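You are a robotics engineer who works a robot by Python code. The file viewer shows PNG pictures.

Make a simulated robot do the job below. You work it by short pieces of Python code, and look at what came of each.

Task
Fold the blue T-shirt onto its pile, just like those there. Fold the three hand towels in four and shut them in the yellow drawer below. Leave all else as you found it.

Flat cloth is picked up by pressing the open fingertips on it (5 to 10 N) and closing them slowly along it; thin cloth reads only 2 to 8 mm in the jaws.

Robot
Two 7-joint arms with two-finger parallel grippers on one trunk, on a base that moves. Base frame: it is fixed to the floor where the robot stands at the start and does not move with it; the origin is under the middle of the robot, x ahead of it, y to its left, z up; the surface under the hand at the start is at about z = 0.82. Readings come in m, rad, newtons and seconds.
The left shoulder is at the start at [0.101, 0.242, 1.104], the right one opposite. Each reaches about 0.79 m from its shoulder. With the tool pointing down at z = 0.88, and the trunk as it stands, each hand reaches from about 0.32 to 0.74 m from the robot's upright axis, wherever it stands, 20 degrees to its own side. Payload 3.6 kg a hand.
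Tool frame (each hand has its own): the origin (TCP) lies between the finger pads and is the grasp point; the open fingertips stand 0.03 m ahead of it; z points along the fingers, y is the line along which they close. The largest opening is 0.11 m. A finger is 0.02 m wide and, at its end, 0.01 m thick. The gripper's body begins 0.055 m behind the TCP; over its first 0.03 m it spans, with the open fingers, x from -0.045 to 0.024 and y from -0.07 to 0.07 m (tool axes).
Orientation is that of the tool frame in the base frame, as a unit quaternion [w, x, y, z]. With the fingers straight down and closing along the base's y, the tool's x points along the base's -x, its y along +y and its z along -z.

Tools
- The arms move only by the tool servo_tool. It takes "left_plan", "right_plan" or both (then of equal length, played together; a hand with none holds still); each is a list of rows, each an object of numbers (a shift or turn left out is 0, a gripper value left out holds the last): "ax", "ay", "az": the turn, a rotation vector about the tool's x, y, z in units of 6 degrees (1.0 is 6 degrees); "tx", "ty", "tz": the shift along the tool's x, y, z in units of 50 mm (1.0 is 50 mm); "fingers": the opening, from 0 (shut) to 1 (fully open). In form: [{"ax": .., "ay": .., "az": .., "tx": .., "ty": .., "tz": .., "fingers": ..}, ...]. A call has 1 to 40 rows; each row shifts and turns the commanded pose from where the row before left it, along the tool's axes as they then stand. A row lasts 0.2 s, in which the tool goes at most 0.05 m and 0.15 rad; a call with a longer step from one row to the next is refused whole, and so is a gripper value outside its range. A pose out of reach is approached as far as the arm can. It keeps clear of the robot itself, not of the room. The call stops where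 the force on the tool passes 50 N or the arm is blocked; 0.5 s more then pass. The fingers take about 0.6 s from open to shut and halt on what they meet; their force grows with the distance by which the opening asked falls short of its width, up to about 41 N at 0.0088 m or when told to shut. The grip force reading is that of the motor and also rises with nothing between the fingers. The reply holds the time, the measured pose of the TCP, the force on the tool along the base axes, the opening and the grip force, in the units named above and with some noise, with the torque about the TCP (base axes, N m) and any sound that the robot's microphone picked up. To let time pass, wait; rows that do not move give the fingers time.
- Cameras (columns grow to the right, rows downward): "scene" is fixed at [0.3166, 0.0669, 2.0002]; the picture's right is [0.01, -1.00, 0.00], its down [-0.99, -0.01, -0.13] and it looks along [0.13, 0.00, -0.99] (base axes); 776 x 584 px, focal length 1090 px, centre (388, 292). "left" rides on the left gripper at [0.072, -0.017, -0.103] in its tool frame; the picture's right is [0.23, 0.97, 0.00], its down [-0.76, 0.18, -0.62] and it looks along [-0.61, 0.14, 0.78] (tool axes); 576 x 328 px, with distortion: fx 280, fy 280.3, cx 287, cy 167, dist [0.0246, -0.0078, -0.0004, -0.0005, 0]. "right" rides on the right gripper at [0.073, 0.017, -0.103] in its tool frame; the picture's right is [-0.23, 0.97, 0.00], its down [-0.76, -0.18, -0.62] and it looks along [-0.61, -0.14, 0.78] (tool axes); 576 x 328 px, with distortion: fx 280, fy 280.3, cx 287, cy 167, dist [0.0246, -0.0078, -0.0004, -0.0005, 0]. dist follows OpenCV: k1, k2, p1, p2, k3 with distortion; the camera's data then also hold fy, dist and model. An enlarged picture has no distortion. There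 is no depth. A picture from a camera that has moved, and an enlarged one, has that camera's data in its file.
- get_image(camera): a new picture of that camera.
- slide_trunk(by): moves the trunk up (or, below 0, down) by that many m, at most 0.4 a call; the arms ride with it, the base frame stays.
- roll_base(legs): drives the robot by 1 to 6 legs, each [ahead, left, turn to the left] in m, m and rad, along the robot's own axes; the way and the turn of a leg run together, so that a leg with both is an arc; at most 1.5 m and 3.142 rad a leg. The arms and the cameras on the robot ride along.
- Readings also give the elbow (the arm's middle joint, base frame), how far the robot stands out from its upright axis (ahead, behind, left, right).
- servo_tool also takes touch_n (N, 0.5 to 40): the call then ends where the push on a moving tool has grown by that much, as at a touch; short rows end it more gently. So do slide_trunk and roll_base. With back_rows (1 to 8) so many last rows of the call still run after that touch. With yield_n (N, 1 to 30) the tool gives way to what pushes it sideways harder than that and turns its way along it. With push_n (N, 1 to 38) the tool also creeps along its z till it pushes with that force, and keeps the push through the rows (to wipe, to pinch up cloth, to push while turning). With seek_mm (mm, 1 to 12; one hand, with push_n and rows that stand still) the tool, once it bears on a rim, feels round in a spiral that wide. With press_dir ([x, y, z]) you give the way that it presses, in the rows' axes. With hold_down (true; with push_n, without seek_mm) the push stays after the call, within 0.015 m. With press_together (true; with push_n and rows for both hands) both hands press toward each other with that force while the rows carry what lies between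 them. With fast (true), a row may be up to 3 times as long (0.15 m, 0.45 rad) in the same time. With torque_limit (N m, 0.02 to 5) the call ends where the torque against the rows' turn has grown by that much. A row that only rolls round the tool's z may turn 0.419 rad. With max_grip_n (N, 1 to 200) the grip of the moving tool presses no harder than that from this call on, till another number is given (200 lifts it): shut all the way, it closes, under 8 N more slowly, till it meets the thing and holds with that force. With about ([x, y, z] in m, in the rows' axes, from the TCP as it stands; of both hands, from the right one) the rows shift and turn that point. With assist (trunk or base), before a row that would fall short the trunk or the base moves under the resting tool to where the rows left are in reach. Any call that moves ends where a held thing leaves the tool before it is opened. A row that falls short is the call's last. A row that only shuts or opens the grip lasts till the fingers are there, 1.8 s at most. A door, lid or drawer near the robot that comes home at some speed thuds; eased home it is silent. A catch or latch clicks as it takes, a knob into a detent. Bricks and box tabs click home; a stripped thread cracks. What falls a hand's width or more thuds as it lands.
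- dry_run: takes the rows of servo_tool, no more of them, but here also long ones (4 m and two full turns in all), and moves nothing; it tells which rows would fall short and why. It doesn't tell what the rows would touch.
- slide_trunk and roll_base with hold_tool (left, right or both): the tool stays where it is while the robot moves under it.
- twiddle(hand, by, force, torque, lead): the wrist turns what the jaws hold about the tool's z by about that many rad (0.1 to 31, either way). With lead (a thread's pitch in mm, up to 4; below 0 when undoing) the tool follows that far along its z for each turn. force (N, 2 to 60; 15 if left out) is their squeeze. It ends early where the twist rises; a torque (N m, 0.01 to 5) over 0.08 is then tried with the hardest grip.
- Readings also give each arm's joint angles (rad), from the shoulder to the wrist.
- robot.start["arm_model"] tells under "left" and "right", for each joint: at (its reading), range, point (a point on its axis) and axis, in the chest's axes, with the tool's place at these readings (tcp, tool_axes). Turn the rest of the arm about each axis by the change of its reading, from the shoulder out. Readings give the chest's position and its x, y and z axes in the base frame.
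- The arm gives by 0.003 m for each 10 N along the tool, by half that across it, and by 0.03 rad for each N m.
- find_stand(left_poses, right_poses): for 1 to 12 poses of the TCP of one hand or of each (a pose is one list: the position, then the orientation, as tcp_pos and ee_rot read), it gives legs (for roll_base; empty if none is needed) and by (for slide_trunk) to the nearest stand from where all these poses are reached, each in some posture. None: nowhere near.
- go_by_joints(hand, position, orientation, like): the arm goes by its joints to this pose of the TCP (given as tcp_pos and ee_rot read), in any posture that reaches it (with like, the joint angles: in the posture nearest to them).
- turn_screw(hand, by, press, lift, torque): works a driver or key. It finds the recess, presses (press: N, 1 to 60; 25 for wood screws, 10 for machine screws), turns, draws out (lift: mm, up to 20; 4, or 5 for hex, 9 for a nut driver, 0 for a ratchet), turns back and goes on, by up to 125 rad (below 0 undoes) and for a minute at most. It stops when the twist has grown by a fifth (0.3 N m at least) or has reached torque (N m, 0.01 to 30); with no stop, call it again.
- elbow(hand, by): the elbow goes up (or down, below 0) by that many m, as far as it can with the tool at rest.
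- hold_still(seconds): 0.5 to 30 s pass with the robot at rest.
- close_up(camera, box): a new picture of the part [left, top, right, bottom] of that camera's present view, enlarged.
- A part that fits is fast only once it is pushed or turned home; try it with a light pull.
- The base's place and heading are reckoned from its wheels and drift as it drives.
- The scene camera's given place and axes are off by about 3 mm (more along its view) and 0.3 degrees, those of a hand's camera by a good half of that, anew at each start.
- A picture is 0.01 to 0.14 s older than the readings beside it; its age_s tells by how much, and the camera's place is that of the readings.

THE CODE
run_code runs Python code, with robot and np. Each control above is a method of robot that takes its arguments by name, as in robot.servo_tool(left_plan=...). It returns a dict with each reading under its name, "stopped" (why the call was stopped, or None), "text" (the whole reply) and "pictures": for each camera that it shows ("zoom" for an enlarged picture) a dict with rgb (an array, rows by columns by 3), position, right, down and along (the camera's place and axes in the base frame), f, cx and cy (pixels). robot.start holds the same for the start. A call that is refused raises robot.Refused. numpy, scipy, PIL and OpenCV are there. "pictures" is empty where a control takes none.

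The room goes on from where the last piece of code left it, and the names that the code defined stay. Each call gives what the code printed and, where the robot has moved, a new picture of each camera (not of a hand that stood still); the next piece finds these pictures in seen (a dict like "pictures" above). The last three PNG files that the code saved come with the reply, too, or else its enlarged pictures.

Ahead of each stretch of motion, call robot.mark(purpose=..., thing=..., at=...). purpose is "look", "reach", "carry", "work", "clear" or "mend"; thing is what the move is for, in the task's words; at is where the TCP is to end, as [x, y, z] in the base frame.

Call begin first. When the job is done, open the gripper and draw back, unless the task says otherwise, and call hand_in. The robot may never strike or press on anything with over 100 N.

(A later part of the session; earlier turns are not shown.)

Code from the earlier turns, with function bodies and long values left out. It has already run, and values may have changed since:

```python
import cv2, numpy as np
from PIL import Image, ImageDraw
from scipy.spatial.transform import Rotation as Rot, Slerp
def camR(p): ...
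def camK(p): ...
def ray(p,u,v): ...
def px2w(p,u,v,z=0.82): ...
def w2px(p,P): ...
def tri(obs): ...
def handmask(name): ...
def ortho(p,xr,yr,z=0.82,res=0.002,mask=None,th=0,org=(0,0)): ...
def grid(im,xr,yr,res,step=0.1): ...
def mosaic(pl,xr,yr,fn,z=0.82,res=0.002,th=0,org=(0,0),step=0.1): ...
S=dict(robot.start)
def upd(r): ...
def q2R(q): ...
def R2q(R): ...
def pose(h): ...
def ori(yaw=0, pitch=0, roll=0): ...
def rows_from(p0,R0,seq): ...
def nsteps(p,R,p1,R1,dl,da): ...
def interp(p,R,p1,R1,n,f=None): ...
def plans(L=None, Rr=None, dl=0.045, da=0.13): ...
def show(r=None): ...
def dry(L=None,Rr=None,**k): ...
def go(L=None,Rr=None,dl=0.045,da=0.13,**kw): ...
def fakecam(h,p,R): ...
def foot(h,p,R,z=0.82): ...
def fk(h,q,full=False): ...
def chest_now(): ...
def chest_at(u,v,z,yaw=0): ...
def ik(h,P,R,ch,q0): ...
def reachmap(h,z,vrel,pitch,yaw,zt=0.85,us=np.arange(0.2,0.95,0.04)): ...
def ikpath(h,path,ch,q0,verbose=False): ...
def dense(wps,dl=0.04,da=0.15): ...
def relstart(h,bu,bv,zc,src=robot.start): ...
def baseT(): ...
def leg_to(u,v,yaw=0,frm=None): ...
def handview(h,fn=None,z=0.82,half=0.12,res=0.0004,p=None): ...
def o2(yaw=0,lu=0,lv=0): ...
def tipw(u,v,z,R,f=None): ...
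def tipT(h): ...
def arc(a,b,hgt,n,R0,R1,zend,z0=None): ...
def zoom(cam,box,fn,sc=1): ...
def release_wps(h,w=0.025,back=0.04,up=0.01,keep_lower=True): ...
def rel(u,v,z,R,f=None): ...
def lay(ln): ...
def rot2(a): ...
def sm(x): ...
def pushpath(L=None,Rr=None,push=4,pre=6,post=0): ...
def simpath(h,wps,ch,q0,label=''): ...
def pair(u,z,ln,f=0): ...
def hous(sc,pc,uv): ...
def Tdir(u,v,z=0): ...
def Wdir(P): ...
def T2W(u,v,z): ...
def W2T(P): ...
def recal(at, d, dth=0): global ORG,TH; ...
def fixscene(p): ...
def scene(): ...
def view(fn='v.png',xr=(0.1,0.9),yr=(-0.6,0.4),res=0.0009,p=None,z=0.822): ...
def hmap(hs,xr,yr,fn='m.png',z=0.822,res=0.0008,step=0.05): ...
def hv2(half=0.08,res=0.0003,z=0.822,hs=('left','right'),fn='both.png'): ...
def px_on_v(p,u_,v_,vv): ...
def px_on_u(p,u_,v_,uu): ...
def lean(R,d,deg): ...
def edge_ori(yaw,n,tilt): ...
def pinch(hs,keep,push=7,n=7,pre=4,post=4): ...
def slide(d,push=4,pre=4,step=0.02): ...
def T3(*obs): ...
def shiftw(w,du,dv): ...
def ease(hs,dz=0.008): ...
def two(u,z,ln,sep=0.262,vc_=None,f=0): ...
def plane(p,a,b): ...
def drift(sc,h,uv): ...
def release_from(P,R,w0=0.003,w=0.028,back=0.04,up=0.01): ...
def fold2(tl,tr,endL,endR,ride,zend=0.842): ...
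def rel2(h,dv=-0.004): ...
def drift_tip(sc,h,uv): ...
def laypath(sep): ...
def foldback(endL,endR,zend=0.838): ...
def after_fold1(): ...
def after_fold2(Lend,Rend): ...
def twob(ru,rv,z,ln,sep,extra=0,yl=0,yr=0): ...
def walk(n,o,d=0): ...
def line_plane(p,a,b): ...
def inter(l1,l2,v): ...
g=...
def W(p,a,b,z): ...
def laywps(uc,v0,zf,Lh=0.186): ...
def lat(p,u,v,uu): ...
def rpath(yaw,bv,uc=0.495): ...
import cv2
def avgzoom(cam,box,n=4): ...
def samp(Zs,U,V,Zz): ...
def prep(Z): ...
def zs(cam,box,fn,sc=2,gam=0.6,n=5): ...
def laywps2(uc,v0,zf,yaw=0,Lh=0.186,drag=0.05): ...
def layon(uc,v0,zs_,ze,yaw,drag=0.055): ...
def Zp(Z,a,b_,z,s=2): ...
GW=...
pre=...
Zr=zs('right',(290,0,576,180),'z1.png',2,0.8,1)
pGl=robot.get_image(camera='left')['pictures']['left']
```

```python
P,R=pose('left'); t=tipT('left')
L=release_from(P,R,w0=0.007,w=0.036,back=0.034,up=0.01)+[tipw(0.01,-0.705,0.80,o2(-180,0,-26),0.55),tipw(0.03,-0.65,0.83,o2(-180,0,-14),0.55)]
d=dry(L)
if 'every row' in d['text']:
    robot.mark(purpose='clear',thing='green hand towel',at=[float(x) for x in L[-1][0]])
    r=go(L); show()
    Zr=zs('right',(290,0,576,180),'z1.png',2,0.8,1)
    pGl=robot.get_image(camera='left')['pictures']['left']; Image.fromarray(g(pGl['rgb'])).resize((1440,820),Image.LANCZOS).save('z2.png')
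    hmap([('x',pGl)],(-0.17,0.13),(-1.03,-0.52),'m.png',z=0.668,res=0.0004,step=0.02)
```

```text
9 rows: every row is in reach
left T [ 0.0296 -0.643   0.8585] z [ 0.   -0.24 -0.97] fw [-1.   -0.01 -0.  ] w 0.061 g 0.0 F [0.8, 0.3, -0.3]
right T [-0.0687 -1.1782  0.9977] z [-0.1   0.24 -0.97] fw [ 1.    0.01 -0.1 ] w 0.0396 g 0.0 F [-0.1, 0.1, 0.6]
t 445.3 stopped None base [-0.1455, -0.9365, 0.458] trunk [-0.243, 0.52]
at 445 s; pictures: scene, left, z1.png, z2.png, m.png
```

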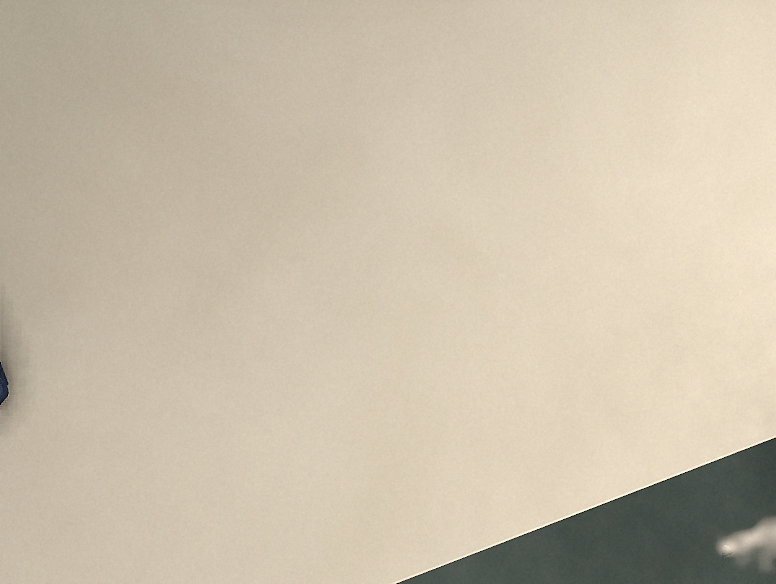

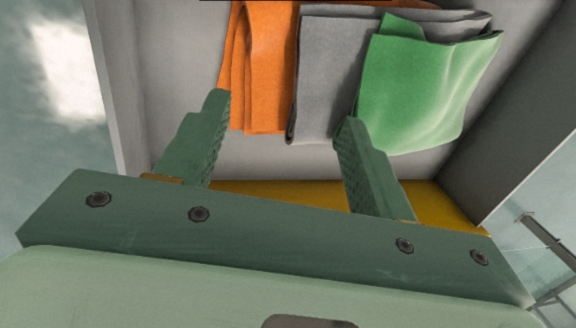

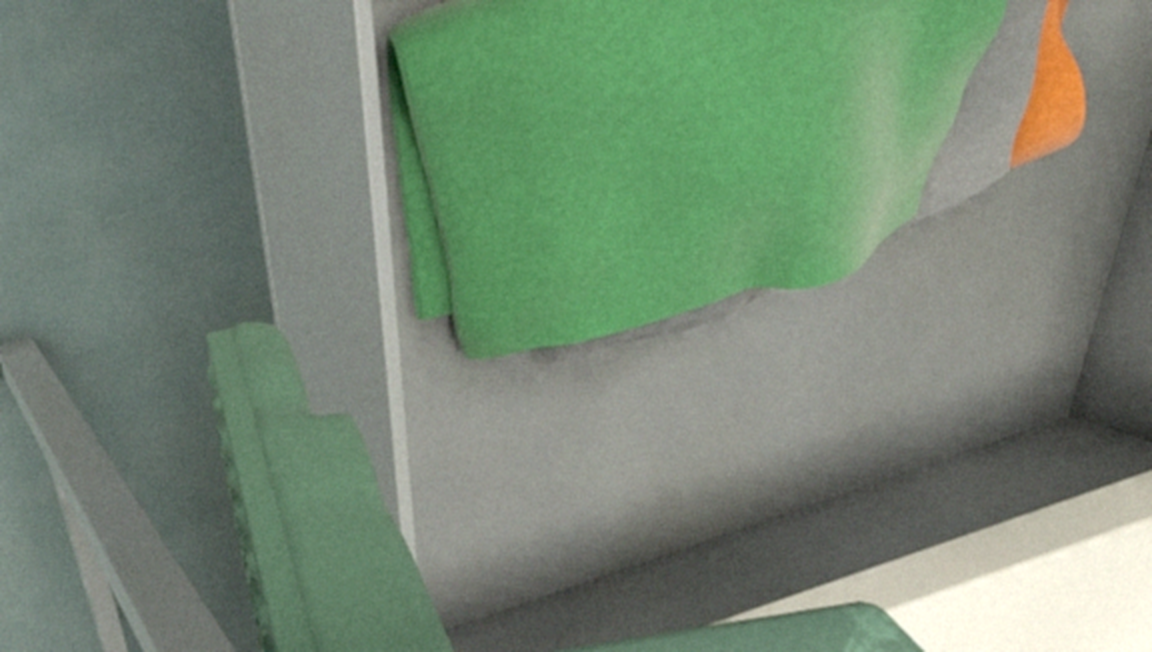

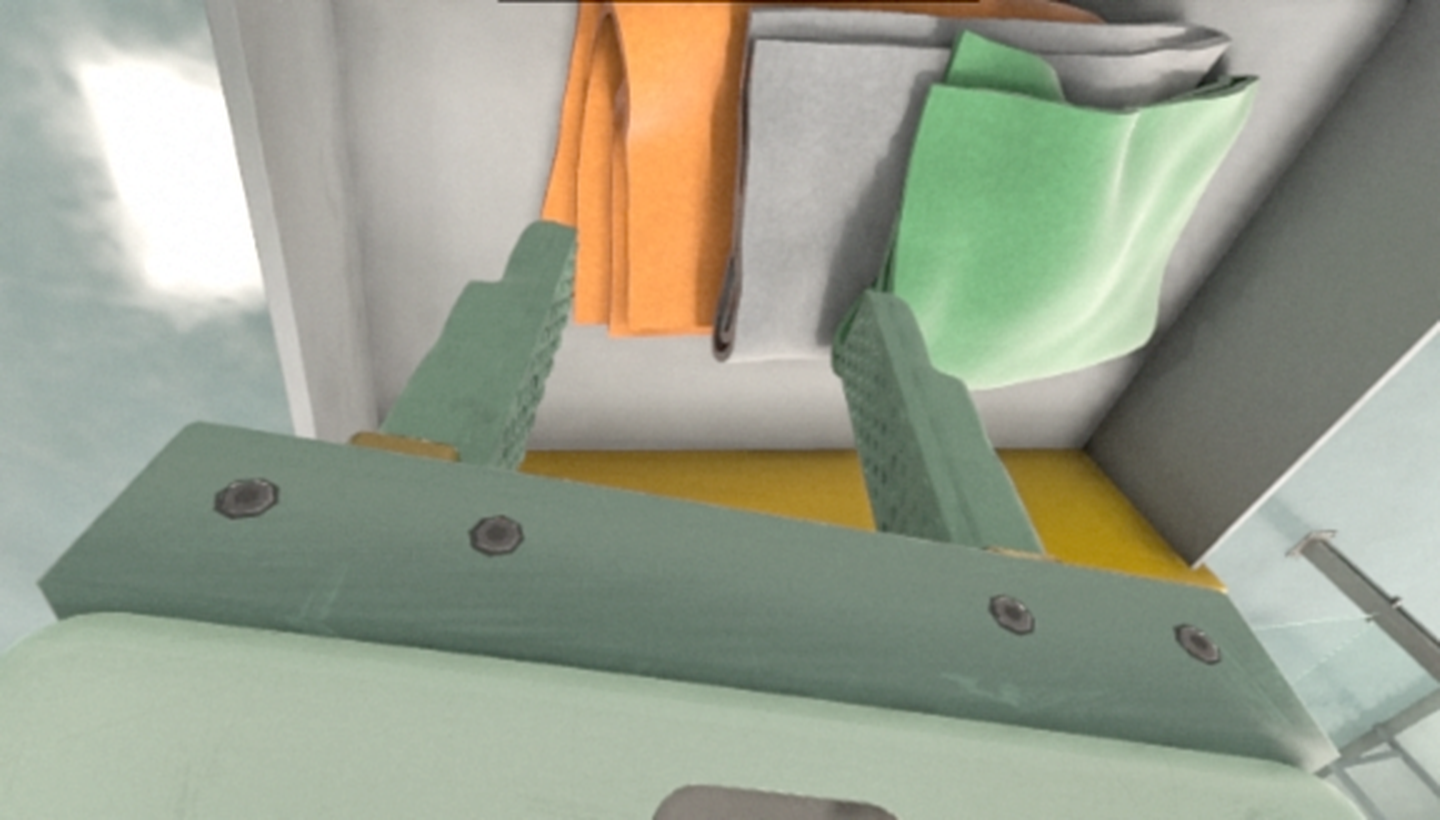

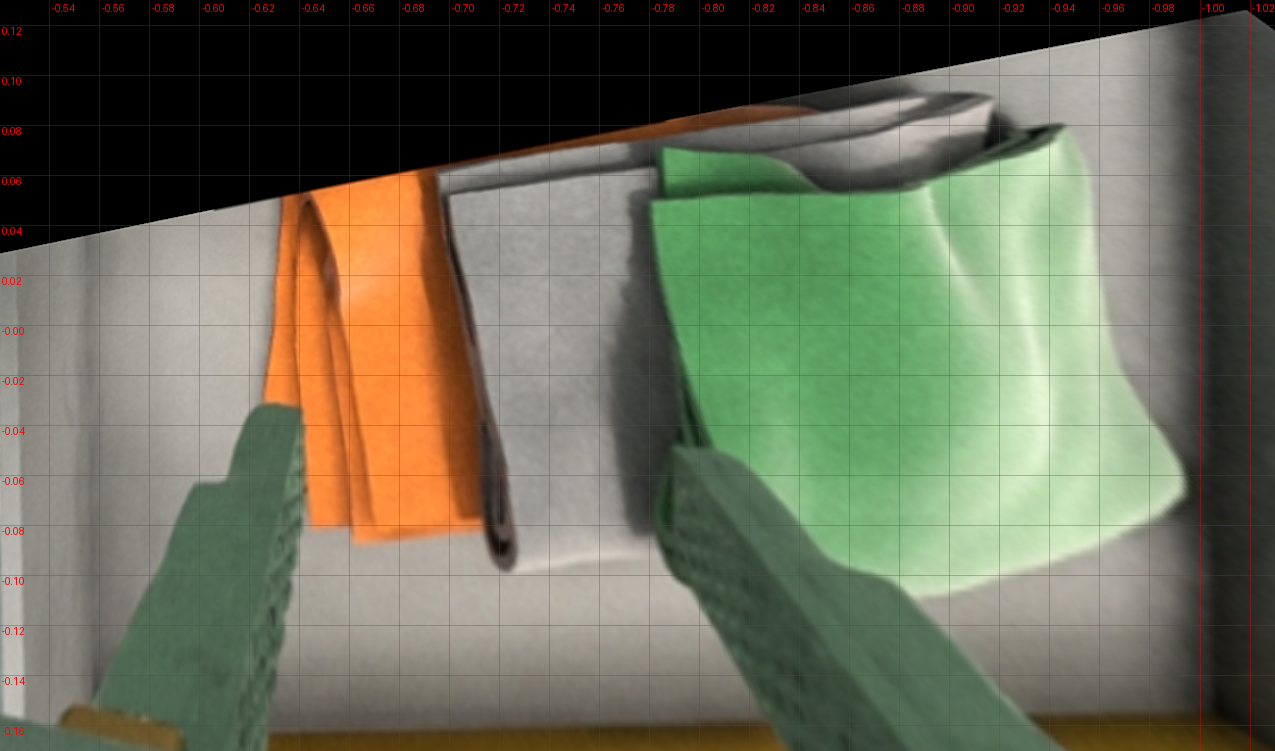

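```python
Za=zs('left',(330,0,520,110),'z1.png',2.2,0.8,4); Zb=zs('left',(320,70,480,165),'z2.png',2.2,0.8,4); print(W2T(Za['position']))
```

```text
[ 0.1017 -0.6015  0.9543]
at 445 s; pictures: z1.png, z2.png
```

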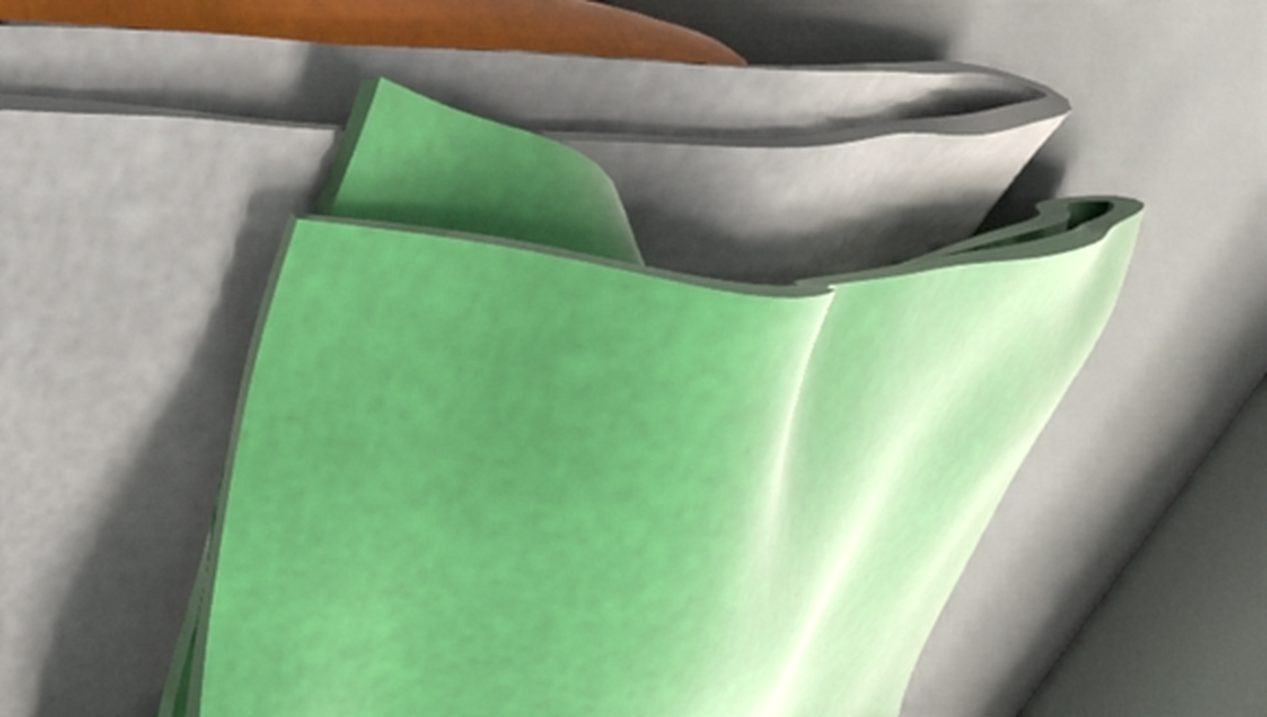

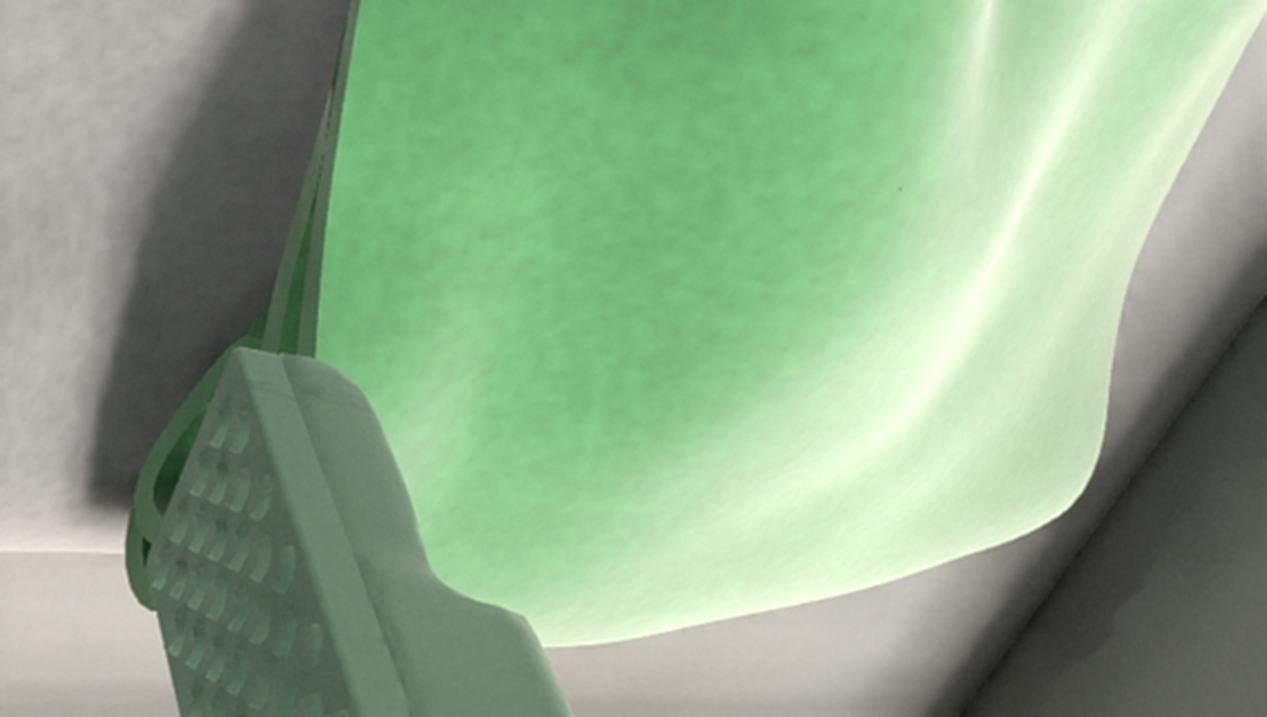

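```python
def heightmap(ZLs,ZRs,ur,vr,zr,du_list,res=0.0007,svs=(-0.6,-0.3,0,0.3,0.6,0.9),sus=(-0.3,0,0.3),thr=0.4,fn='m.png',zlo=0.655,zspan=0.09):
    U,V=np.meshgrid(np.arange(ur[1],ur[0],-res),np.arange(vr[1],vr[0],-res),indexing='ij'); uc,vc=np.mean(ur),np.mean(vr)
    f_=lambda x:cv2.blur(cv2.blur(x,(25,25)),(15,15))
    def sweep(du,svs,sus):
        bQ=np.full(U.shape,-1.0); bH=np.zeros(U.shape)
        for sv in svs:
            for su in sus:
                ext=abs(sv)*(vr[1]-vr[0])/2+abs(su)*(ur[1]-ur[0])/2
                for z0 in np.arange(zr[0]-ext,zr[1]+ext,0.0008):
                    Zz=z0+sv*(V-vc)+su*(U-uc); okz=(Zz>zr[0])&(Zz<zr[1])
                    if okz.mean()<0.03: continue
                    a,ma=samp(ZLs,U,V,Zz); b_,mb=samp(ZRs,U+du,V,Zz)
                    c=f_(a*b_)/np.sqrt(f_(a*a)*f_(b_*b_)+1e-12); c[~(ma&mb&okz)]=-1
                    m=c>bQ; bQ[m]=c[m]; bH[m]=Zz[m]
        return bQ,bH
    sc_=[(float((sweep(du,(0,),(0,))[0]>0.5).mean()),du) for du in du_list]; print([(round(a,3),round(b_,3)) for a,b_ in sc_]); du=max(sc_)[1]
    Q,H=sweep(du,svs,sus)
    im=cv2.applyColorMap(np.clip((H-zlo)/zspan*255,0,255).astype(np.uint8),cv2.COLORMAP_JET)[...,::-1].copy(); im[Q<thr]=0
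    I=grid(im,ur,vr,res,0.02); I.resize((I.width*2,I.height*2)).save(fn)
    st=int(0.02/res); print('v   ',' '.join(f'{x:5.2f}' for x in V[0,::st]))
    for i in range(0,U.shape[0],st): print(f'{U[i,0]:5.2f}',' '.join(f'{(H[i,j]-0.655)*1000:5.0f}' if Q[i,j]>thr else '    -' for j in range(0,U.shape[1],st)))
    return U,V,H,Q
ZLs=[prep(avgzoom('left',b_,4)) for b_ in[(350,10,510,100),(340,70,490,160),(280,0,420,150)]]
ZRs=[prep(avgzoom('right',b_,6)) for b_ in[(380,0,480,56),(390,45,490,101),(460,0,560,56),(460,30,560,86)]]
out=heightmap(ZLs,ZRs,(-0.08,0.08),(-0.98,-0.70),(0.66,0.76),np.arange(-0.012,0.0121,0.0015))
```

```text
[(0.008, np.float64(-0.012)), (0.008, np.float64(-0.01)), (0.007, np.float64(-0.009)), (0.007, np.float64(-0.008)), (0.006, np.float64(-0.006)), (0.007, np.float64(-0.005)), (0.007, np.float64(-0.003)), (0.008, np.float64(-0.002)), (0.011, np.float64(-0.0)), (0.015, np.float64(0.001)), (0.014, np.float64(0.003)), (0.013, np.float64(0.004)), (0.011, np.float64(0.006)), (0.012, np.float64(0.007)), (0.013, np.float64(0.009)), (0.013, np.float64(0.01)), (0.012, np.float64(0.012))]
v    -0.70 -0.72 -0.74 -0.76 -0.78 -0.80 -0.82 -0.84 -0.86 -0.88 -0.90 -0.92 -0.94 -0.95 -0.97
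 0.08     -     -     -    47    62    57    66    62    46    41    42     -    25     -     -
 0.06    50    51     -    51    68    79     -    76     -     -     -     -     -    28     -
 0.04    20    48     -     -     -     -     -     -     -     -     -     -     -     -     -
 0.02    26     -    88    70     -     -     -     -     -     -     -     -     -     -     -
 0.00    48     5    56    75     -     -     -     -     -     -     -     -     -     -     -
-0.02     -     -     -     -     -     -     -     -     -     -     -     -     -     -    43
-0.04     -     -     -     -     -     -     -     -     -     -     -     -     -     -     -
-0.06     -     -     -     -     -     -     -     -     -     -     -     -     -     -     -
-0.08     -     -     -     -     -     -     -     -     -     -     -     -     -     -     -
at 445 s; pictures: m.png
```

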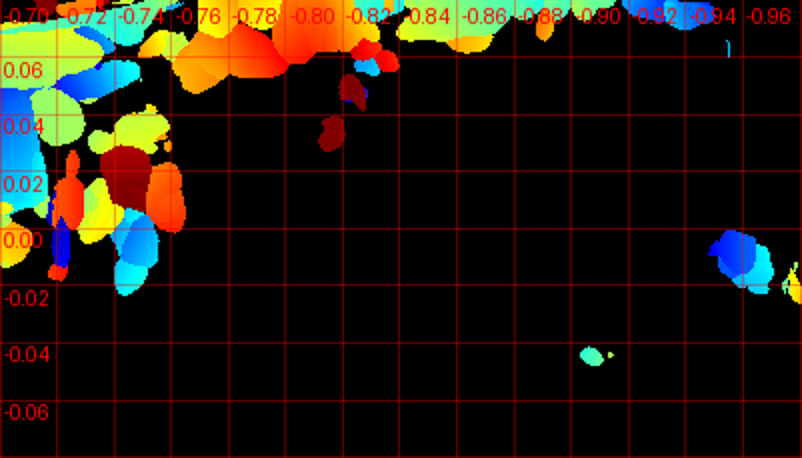

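```python
s=2.2
print('far open',T3((Za,1142/s,205/s),(Zr,468/2,357/2)))
print('far spine',T3((Zb,1085/s,495/s),(Zr,390/2,38/2)))
print('near top',T3((Za,297/s,215/s),(Zr,920/2,217/2)))
print('L2 corner',T3((Za,381/s,78/s),(Zr,920/2,217/2)))
edgeL=np.array([(297,215),(400,222),(500,236),(600,255),(700,280),(790,295),(830,288),(900,275),(1000,262),(1080,247),(1142,205)])/s
edgeL2=np.array([(381,78),(450,108),(520,130),(580,152),(612,183),(640,262)])/s
edgeR=np.array([(468,357),(520,351),(600,338),(680,313),(740,292),(770,287),(820,287),(850,275),(875,250),(895,230),(920,217)])/2
def dens(e,n=12): return np.concatenate([np.linspace(a,b_,n,endpoint=False) for a,b_ in zip(e[:-1],e[1:])])
for nm,E in(('top',edgeL),('second',edgeL2)):
    print(nm)
    for p in E:
        c=[(tri([(Za,*p),(Zr,*q)])) for q in dens(edgeR)]; i=int(np.argmin([x[1][0] for x in c])); print((p*s).round(),W2T(c[i][0]).round(3),round(c[i][1][0],4),(dens(edgeR)[i]*2).round())
Zc=zs('right',(460,0,560,85),'z1.png',2,0.8,6)
```

```text
far open (array([ 0.079, -0.944,  0.67 ]), array([0.001, 0.001]))
far spine (array([-0.063, -0.978,  0.679]), array([0.0067, 0.0067]))
near top (array([ 0.059, -0.751,  0.716]), array([0.0011, 0.0011]))
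L2 corner (array([ 0.069, -0.752,  0.716]), array([0.0078, 0.0078]))
top
[297. 215.] [ 0.06  -0.751  0.716] 0.0014 [918. 218.]
[400. 222.] [ 0.061 -0.764  0.72 ] 0.0001 [901. 227.]
[500. 236.] [ 0.063 -0.777  0.724] 0.0 [883. 242.]
[600. 255.] [ 0.064 -0.789  0.73 ] 0.0002 [869. 256.]
[700. 280.] [ 0.065 -0.801  0.736] 0.0002 [856. 269.]
[790. 295.] [ 0.066 -0.813  0.739] 0.0001 [835. 281.]
[830. 288.] [ 0.066 -0.83   0.728] 0.0 [778. 287.]
[900. 275.] [ 0.068 -0.852  0.717] 0.0 [715. 301.]
[1000.  262.] [ 0.071 -0.876  0.71 ] 0.0001 [653. 321.]
[1080.  247.] [ 0.075 -0.902  0.699] 0.0 [587. 340.]
[1142.  205.] [ 0.079 -0.944  0.67 ] 0.001 [468. 357.]
second
[381.  78.] [ 0.075 -0.762  0.706] 0.0002 [873. 252.]
[450. 108.] [ 0.074 -0.77   0.711] 0.0002 [869. 256.]
[520. 130.] [ 0.074 -0.778  0.716] 0.0001 [860. 265.]
[580. 152.] [ 0.074 -0.786  0.72 ] 0.0001 [854. 271.]
[612. 183.] [ 0.072 -0.79   0.724] 0.0 [854. 271.]
[640. 262.] [ 0.064 -0.793  0.732] 0.0001 [865. 260.]
at 445 s; pictures: z1.png
```

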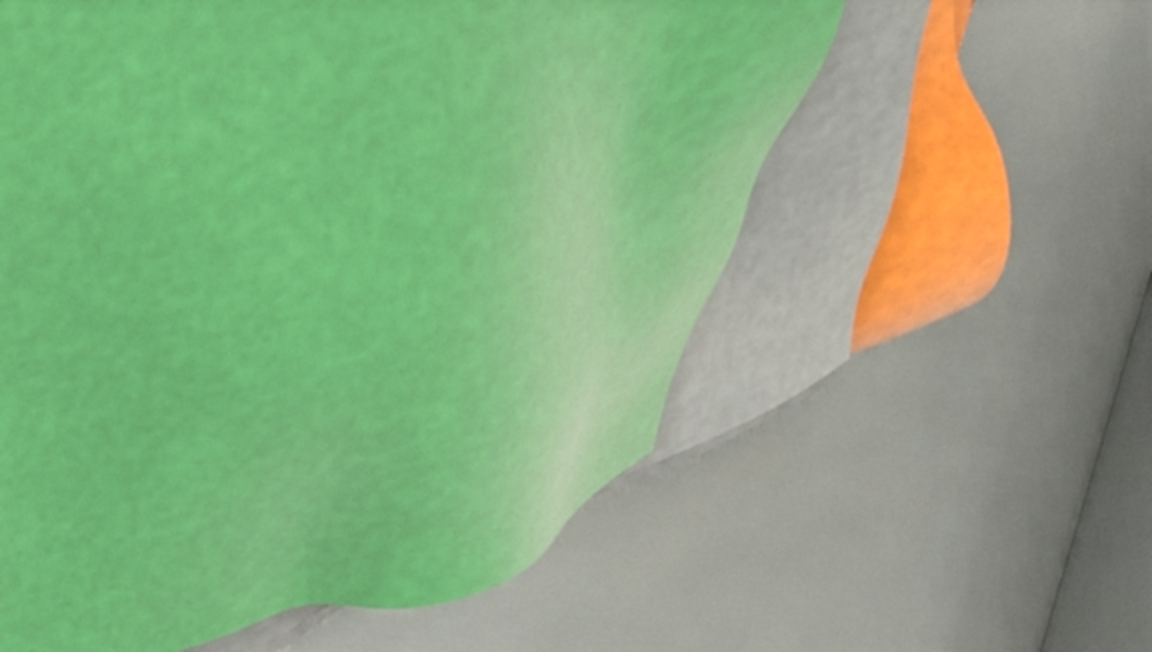

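```python
L=[tipw(0.10,-0.76,0.812,o2(-180,-18,-4),0.55)]
d=dry(L)
if 'every row' in d['text']:
    robot.mark(purpose='look',thing='green hand towel',at=[float(x) for x in L[-1][0]])
    r=go(L); show()
    pK=robot.get_image(camera='left')['pictures']['left']; print(W2T(pK['position']))
    Za=zs('left',(260,0,480,125),'z1.png',2.4,0.7,4); Zb=zs('left',(100,0,320,125),'z2.png',2.4,0.7,4)
```

```text
4 rows: left hand would fall short: row 4 (row 4: the arm is stretched; short by 0.005 m and 0.017 rad; the last pose is in reach with the trunk moved by -0.1 m; with assist the robot looks for a place from which the rows are in reach)
at 445 s; pictures: scene
```

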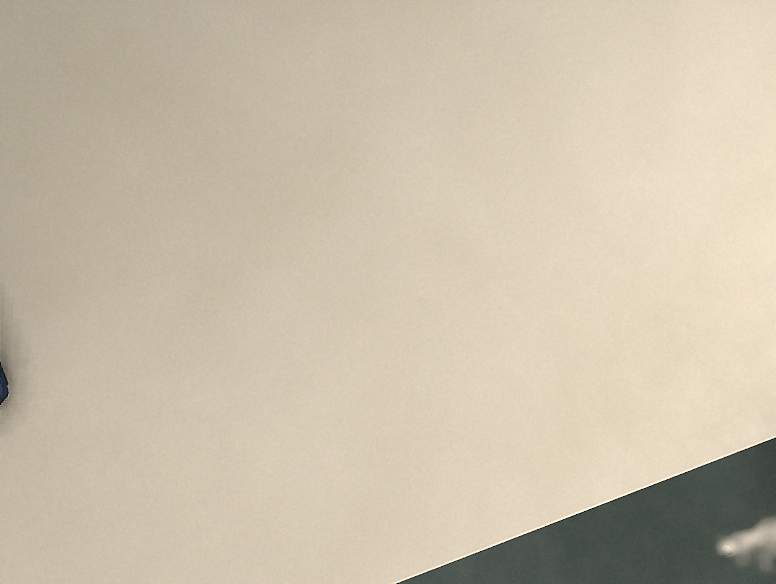

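```python
L=[tipw(0.092,-0.735,0.795,o2(-180,-17,-6),0.55)]
d=dry(L)
if 'every row' in d['text']:
    robot.mark(purpose='look',thing='green hand towel',at=[float(x) for x in L[-1][0]])
    r=go(L); show()
    pK=robot.get_image(camera='left')['pictures']['left']; print(W2T(pK['position']))
    Za=zs('left',(280,0,500,125),'z1.png',2.4,0.7,4); Zb=zs('left',(120,0,340,125),'z2.png',2.4,0.7,4)
```

```text
3 rows: every row is in reach
left T [ 0.1005 -0.7327  0.8239] z [-0.3  -0.11 -0.95] fw [-0.95  0.    0.3 ] w 0.061 g 0.1 F [0.2, 0.0, 0.0]
right T [-0.0686 -1.1783  0.9978] z [-0.09  0.24 -0.97] fw [ 1.    0.01 -0.1 ] w 0.0396 g 0.0 F [0.5, 0.2, 0.3]
t 446.5 stopped None base [-0.1455, -0.9365, 0.458] trunk [-0.243, 0.52]
[ 0.1995 -0.7048  0.8979]
at 446 s; pictures: scene, left, z1.png, z2.png
```

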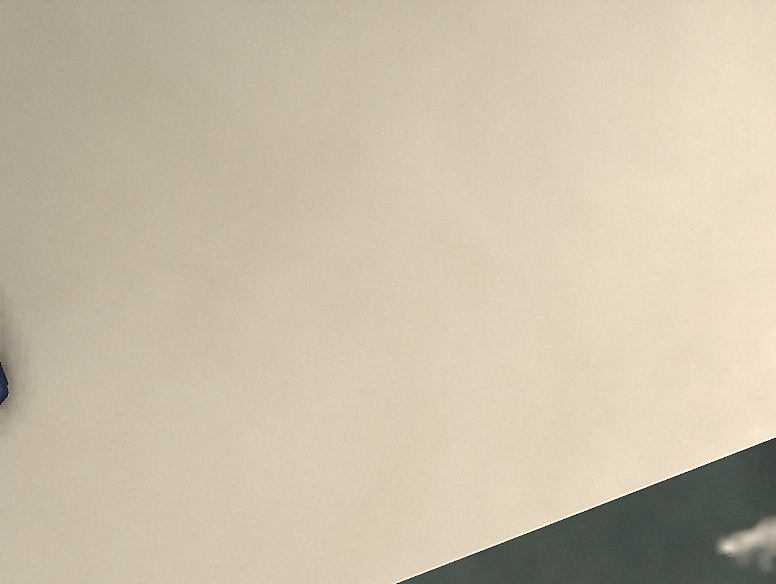

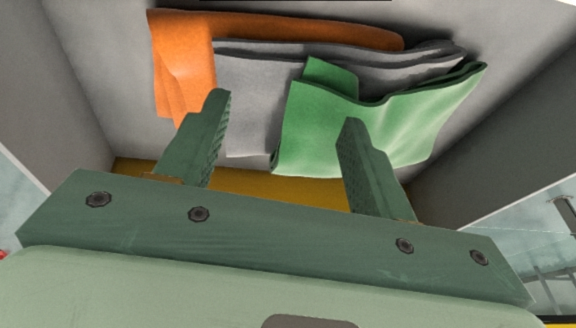

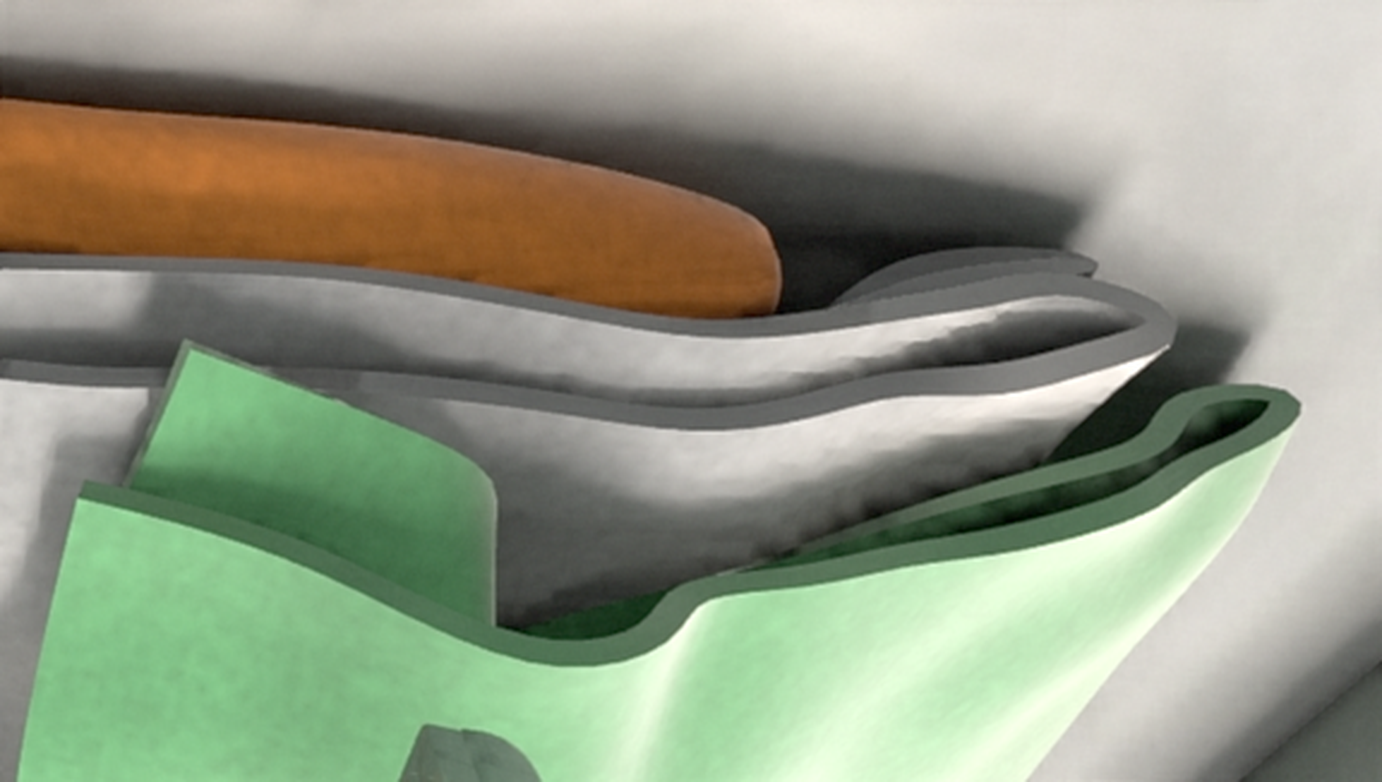

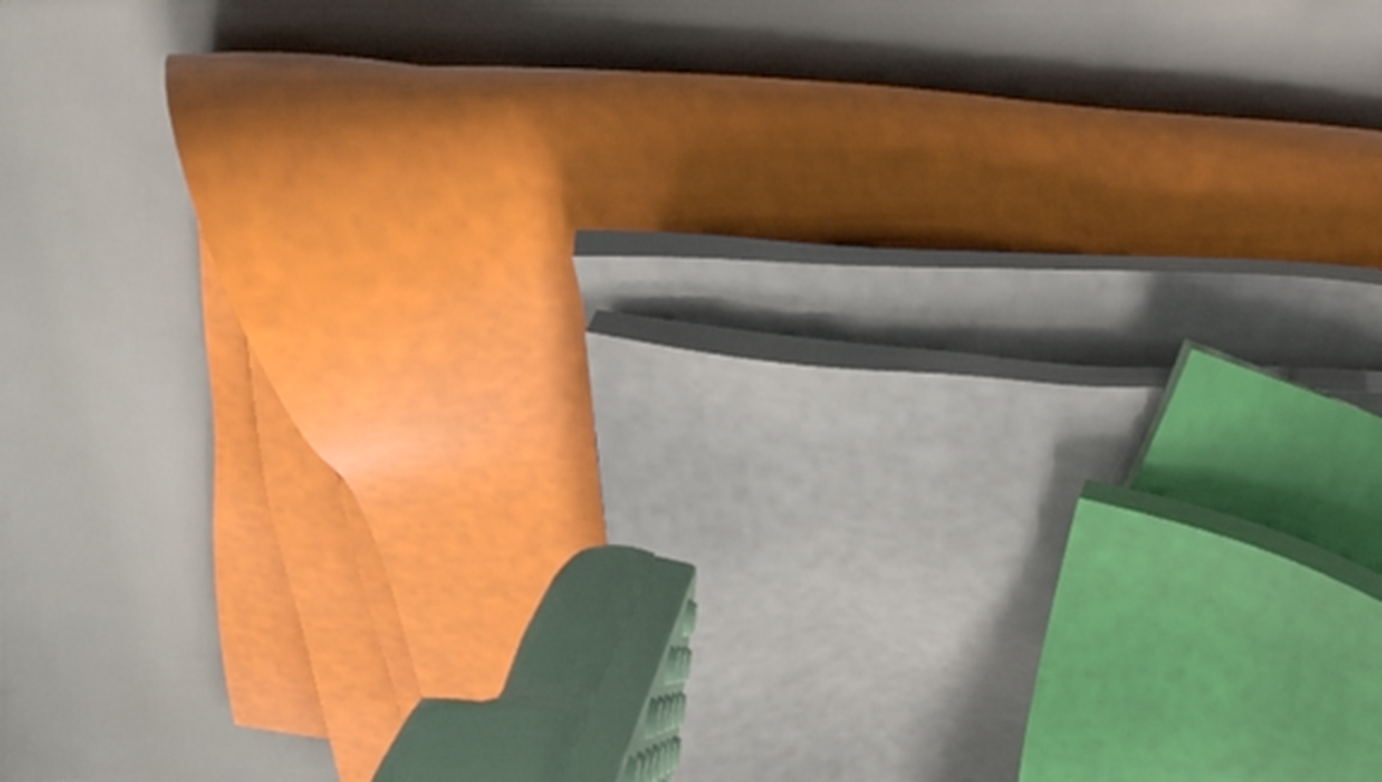

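```python
RH=o2(105,0,0)
L=[tipw(0.05,-0.68,0.80,o2(-180,-8,-8),0.55),tipw(0.02,-0.675,0.79,o2(-180,-2,-10),0.55),tipw(0.005,-0.68,0.78,o2(-178,0,-10),0.55)]
Rr=[(T2W(-0.03,-1.06,0.96),o2(50,-3,6),0.5),(T2W(0.0075,-0.92,0.87),o2(95,0,0),0.5),tipw(0.0075,-0.891,0.75,RH,0.5)]
d=dry(L,Rr)
if 'every row' in d['text']:
    robot.mark(purpose='mend',thing='orange hand towel',at=[float(x) for x in tipw(0.0075,-0.931,0.69,RH)[0]])
    r=go(L,Rr); show(); print(W2T(S['right_elbow']),W2T(S['left_elbow']))
    pl=hmap(['left'],(-0.17,0.13),(-1.03,-0.52),'m.png',z=0.668,res=0.0004,step=0.02)
    hv2(0.09,0.0003,0.69,hs=('right',))
```

```text
17 rows: every row is in reach
left T [ 0.005  -0.6738  0.8096] z [ 0.01 -0.17 -0.99] fw [-1.   -0.04  0.  ] w 0.061 g 0.1 F [0.5, 0.4, 0.1]
right T [ 0.0077 -0.8903  0.7802] z [-0.01  0.   -1.  ] fw [-0.26  0.96  0.  ] w 0.0545 g 0.0 F [0.3, -0.4, 0.6]
t 450.3 stopped None base [-0.1455, -0.9365, 0.458] trunk [-0.243, 0.52]
[-0.1252 -1.1451  1.005 ] [-0.1698 -0.4092  0.9991]
at 450 s; pictures: scene, right, left, m.png, both.png
```

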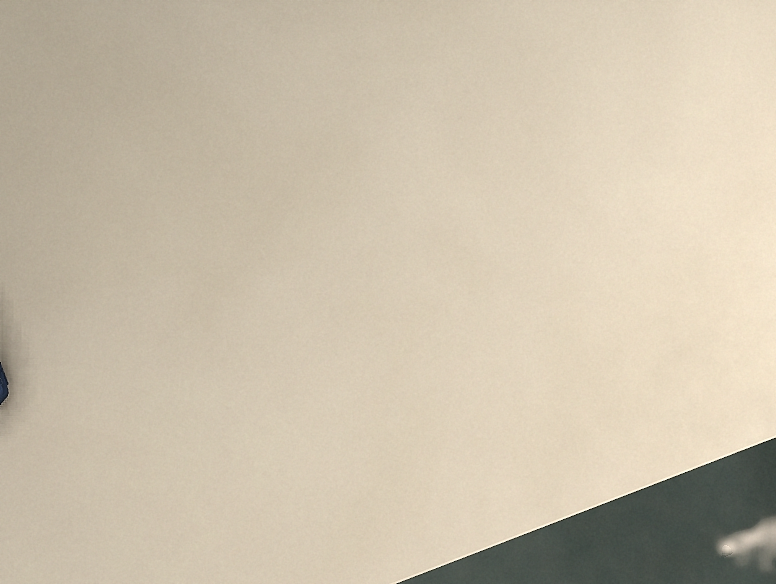

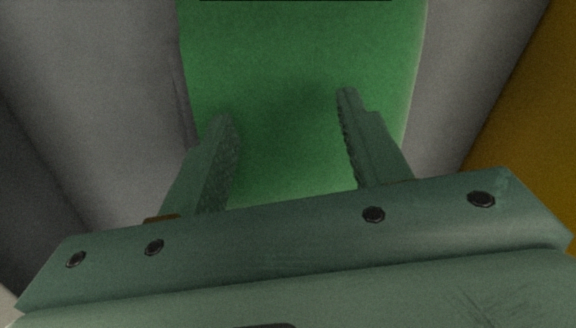

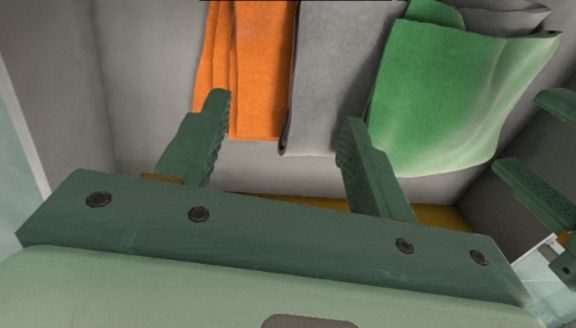

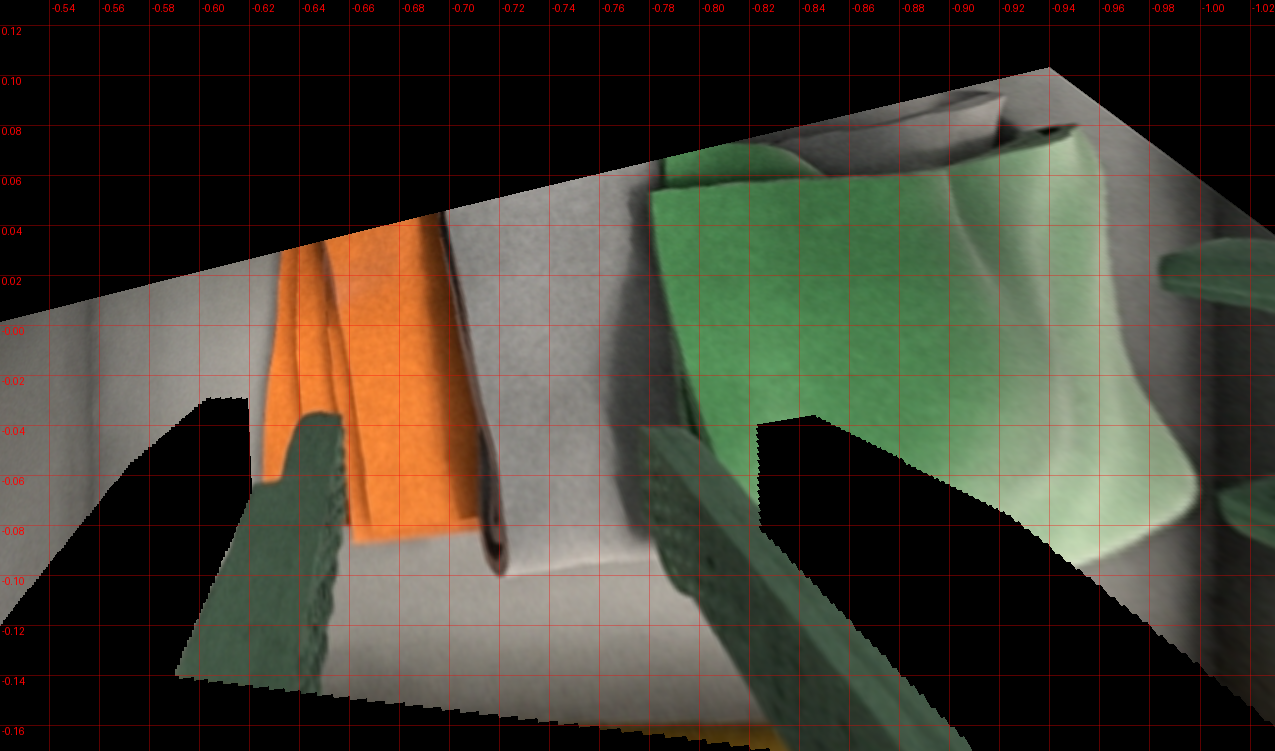

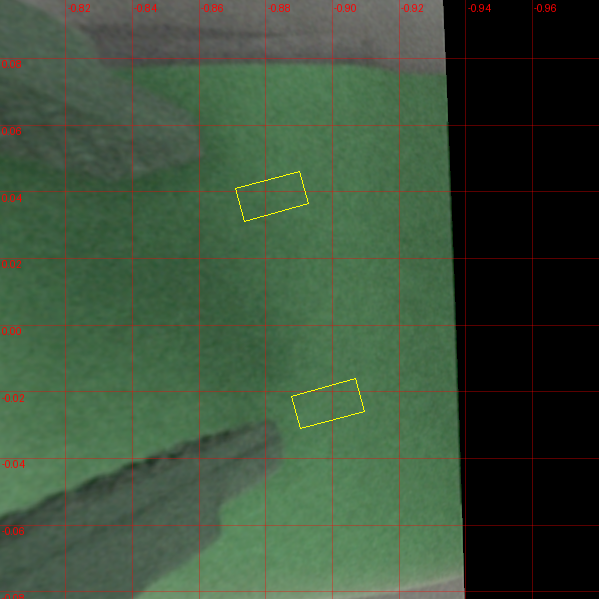

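```python
s=2.4
print('orange far spine',Zp(Za,778,270,0.668,s),'grey low far',Zp(Za,1095,265,0.66,s),'grey top far',Zp(Za,1172,330,0.675,s))
r=go(None,[tipw(0.0075,-0.893,0.703,RH,0.5)],dl=0.025); show()
t=pose('right')[1].inv().apply(Tdir(0,-0.04))/0.05
rows=[dict(tz=0.0) for _ in range(6)]+[dict(tx=float(t[0]*w),ty=float(t[1]*w)) for w in(0.15,0.25,0.25,0.2,0.15)]+[dict(tz=0.0)]*2
r=upd(robot.servo_tool(right_plan=rows,push_n=7,hold_down=True)); show(); print(tipT('right'))
pl=hmap(['left'],(-0.17,0.13),(-1.03,-0.52),'m.png',z=0.668,res=0.0004,step=0.02)
Image.fromarray(g(pl[0][1]['rgb'])).resize((1152,656),Image.LANCZOS).save('z2.png')
```

```text
orange far spine [ 0.079 -0.852  0.668] grey low far [ 0.087 -0.904  0.66 ] grey top far [ 0.087 -0.91   0.675]
left T [ 0.0052 -0.6739  0.8098] z [ 0.01 -0.17 -0.99] fw [-1.   -0.04  0.  ] w 0.061 g 0.0 F [0.4, 0.4, -0.1]
right T [ 0.0078 -0.8929  0.7331] z [ 0. -0. -1.] fw [-0.26  0.96 -0.  ] w 0.0545 g 0.0 F [0.2, 0.1, 1.6]
t 451.1 stopped None base [-0.1455, -0.9365, 0.458] trunk [-0.243, 0.52]
left T [ 0.0051 -0.6744  0.8091] z [ 0.01 -0.17 -0.99] fw [-1.   -0.04  0.  ] w 0.061 g 0.0 F [0.7, 0.5, -0.1]
right T [ 0.0066 -0.9318  0.724 ] z [ 0.  0. -1.] fw [-0.26  0.96  0.  ] w 0.0545 g 0.2 F [-0.3, 1.8, 4.3]
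t 454.0 stopped None base [-0.1455, -0.9365, 0.458] trunk [-0.243, 0.52]
[ 0.0067 -0.9317  0.694 ]
at 454 s; pictures: scene, right, m.png, z2.png
```

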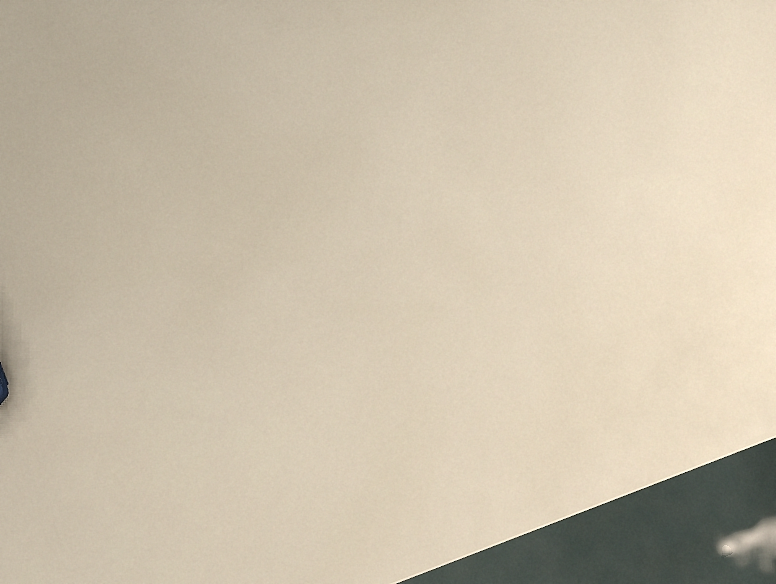

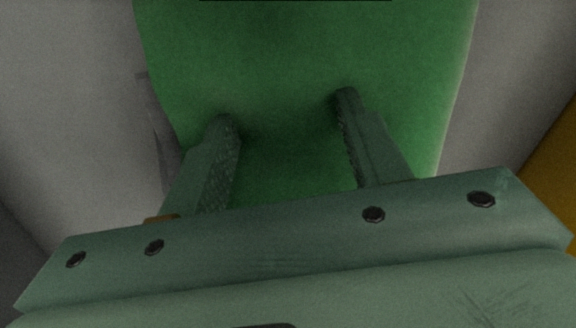

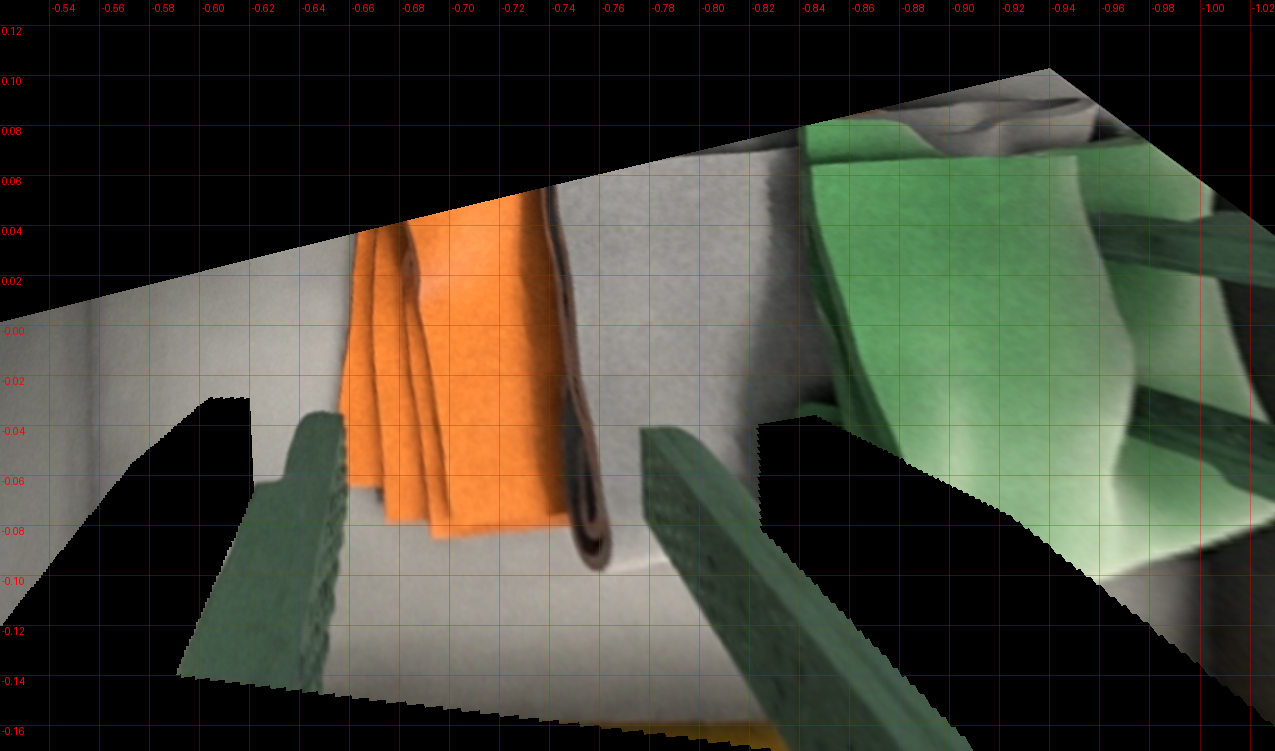

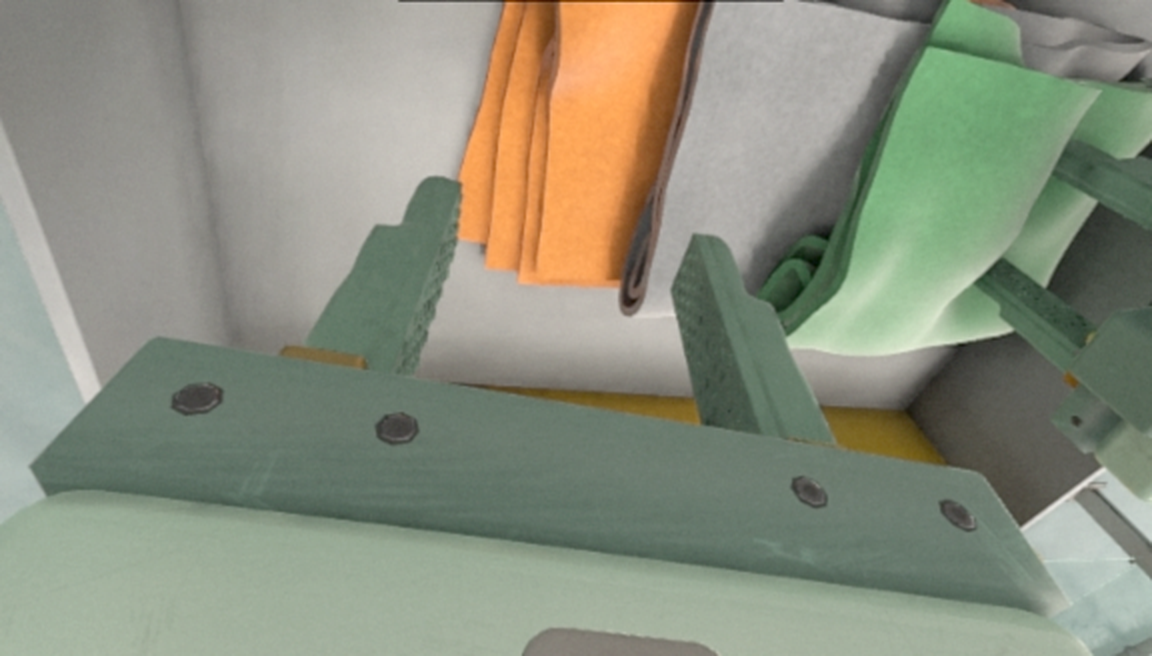

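```python
RS=Rot.from_euler('z',np.radians(3))*o2(-180,0,-11); f2=0.065/0.11
robot.mark(purpose='mend',thing='orange hand towel',at=[float(x) for x in tipw(-0.002,-0.72,0.67,RS)[0]])
L=[tipw(0.0,-0.686,0.72,RS,f2),tipw(-0.002,-0.69,0.69,RS,f2)]
r=go(L,dl=0.035); show(); hv2(0.08,0.00028,0.664,hs=('left',)); print(tipT('left'),tipT('right'))
```

```text
left T [-0.0015 -0.6839  0.7202] z [ 0.01 -0.19 -0.98] fw [-1.   -0.05 -0.  ] w 0.0649 g 0.1 F [0.7, 0.6, 0.3]
right T [ 0.0068 -0.9319  0.7226] z [ 0.  0. -1.] fw [-0.26  0.96  0.  ] w 0.0545 g 0.0 F [0.0, 1.7, 5.1]
t 455.1 stopped None base [-0.1455, -0.9365, 0.458] trunk [-0.243, 0.52]
[-0.0011 -0.6895  0.6907] [ 0.0069 -0.9318  0.6926]
at 455 s; pictures: scene, left, both.png
```

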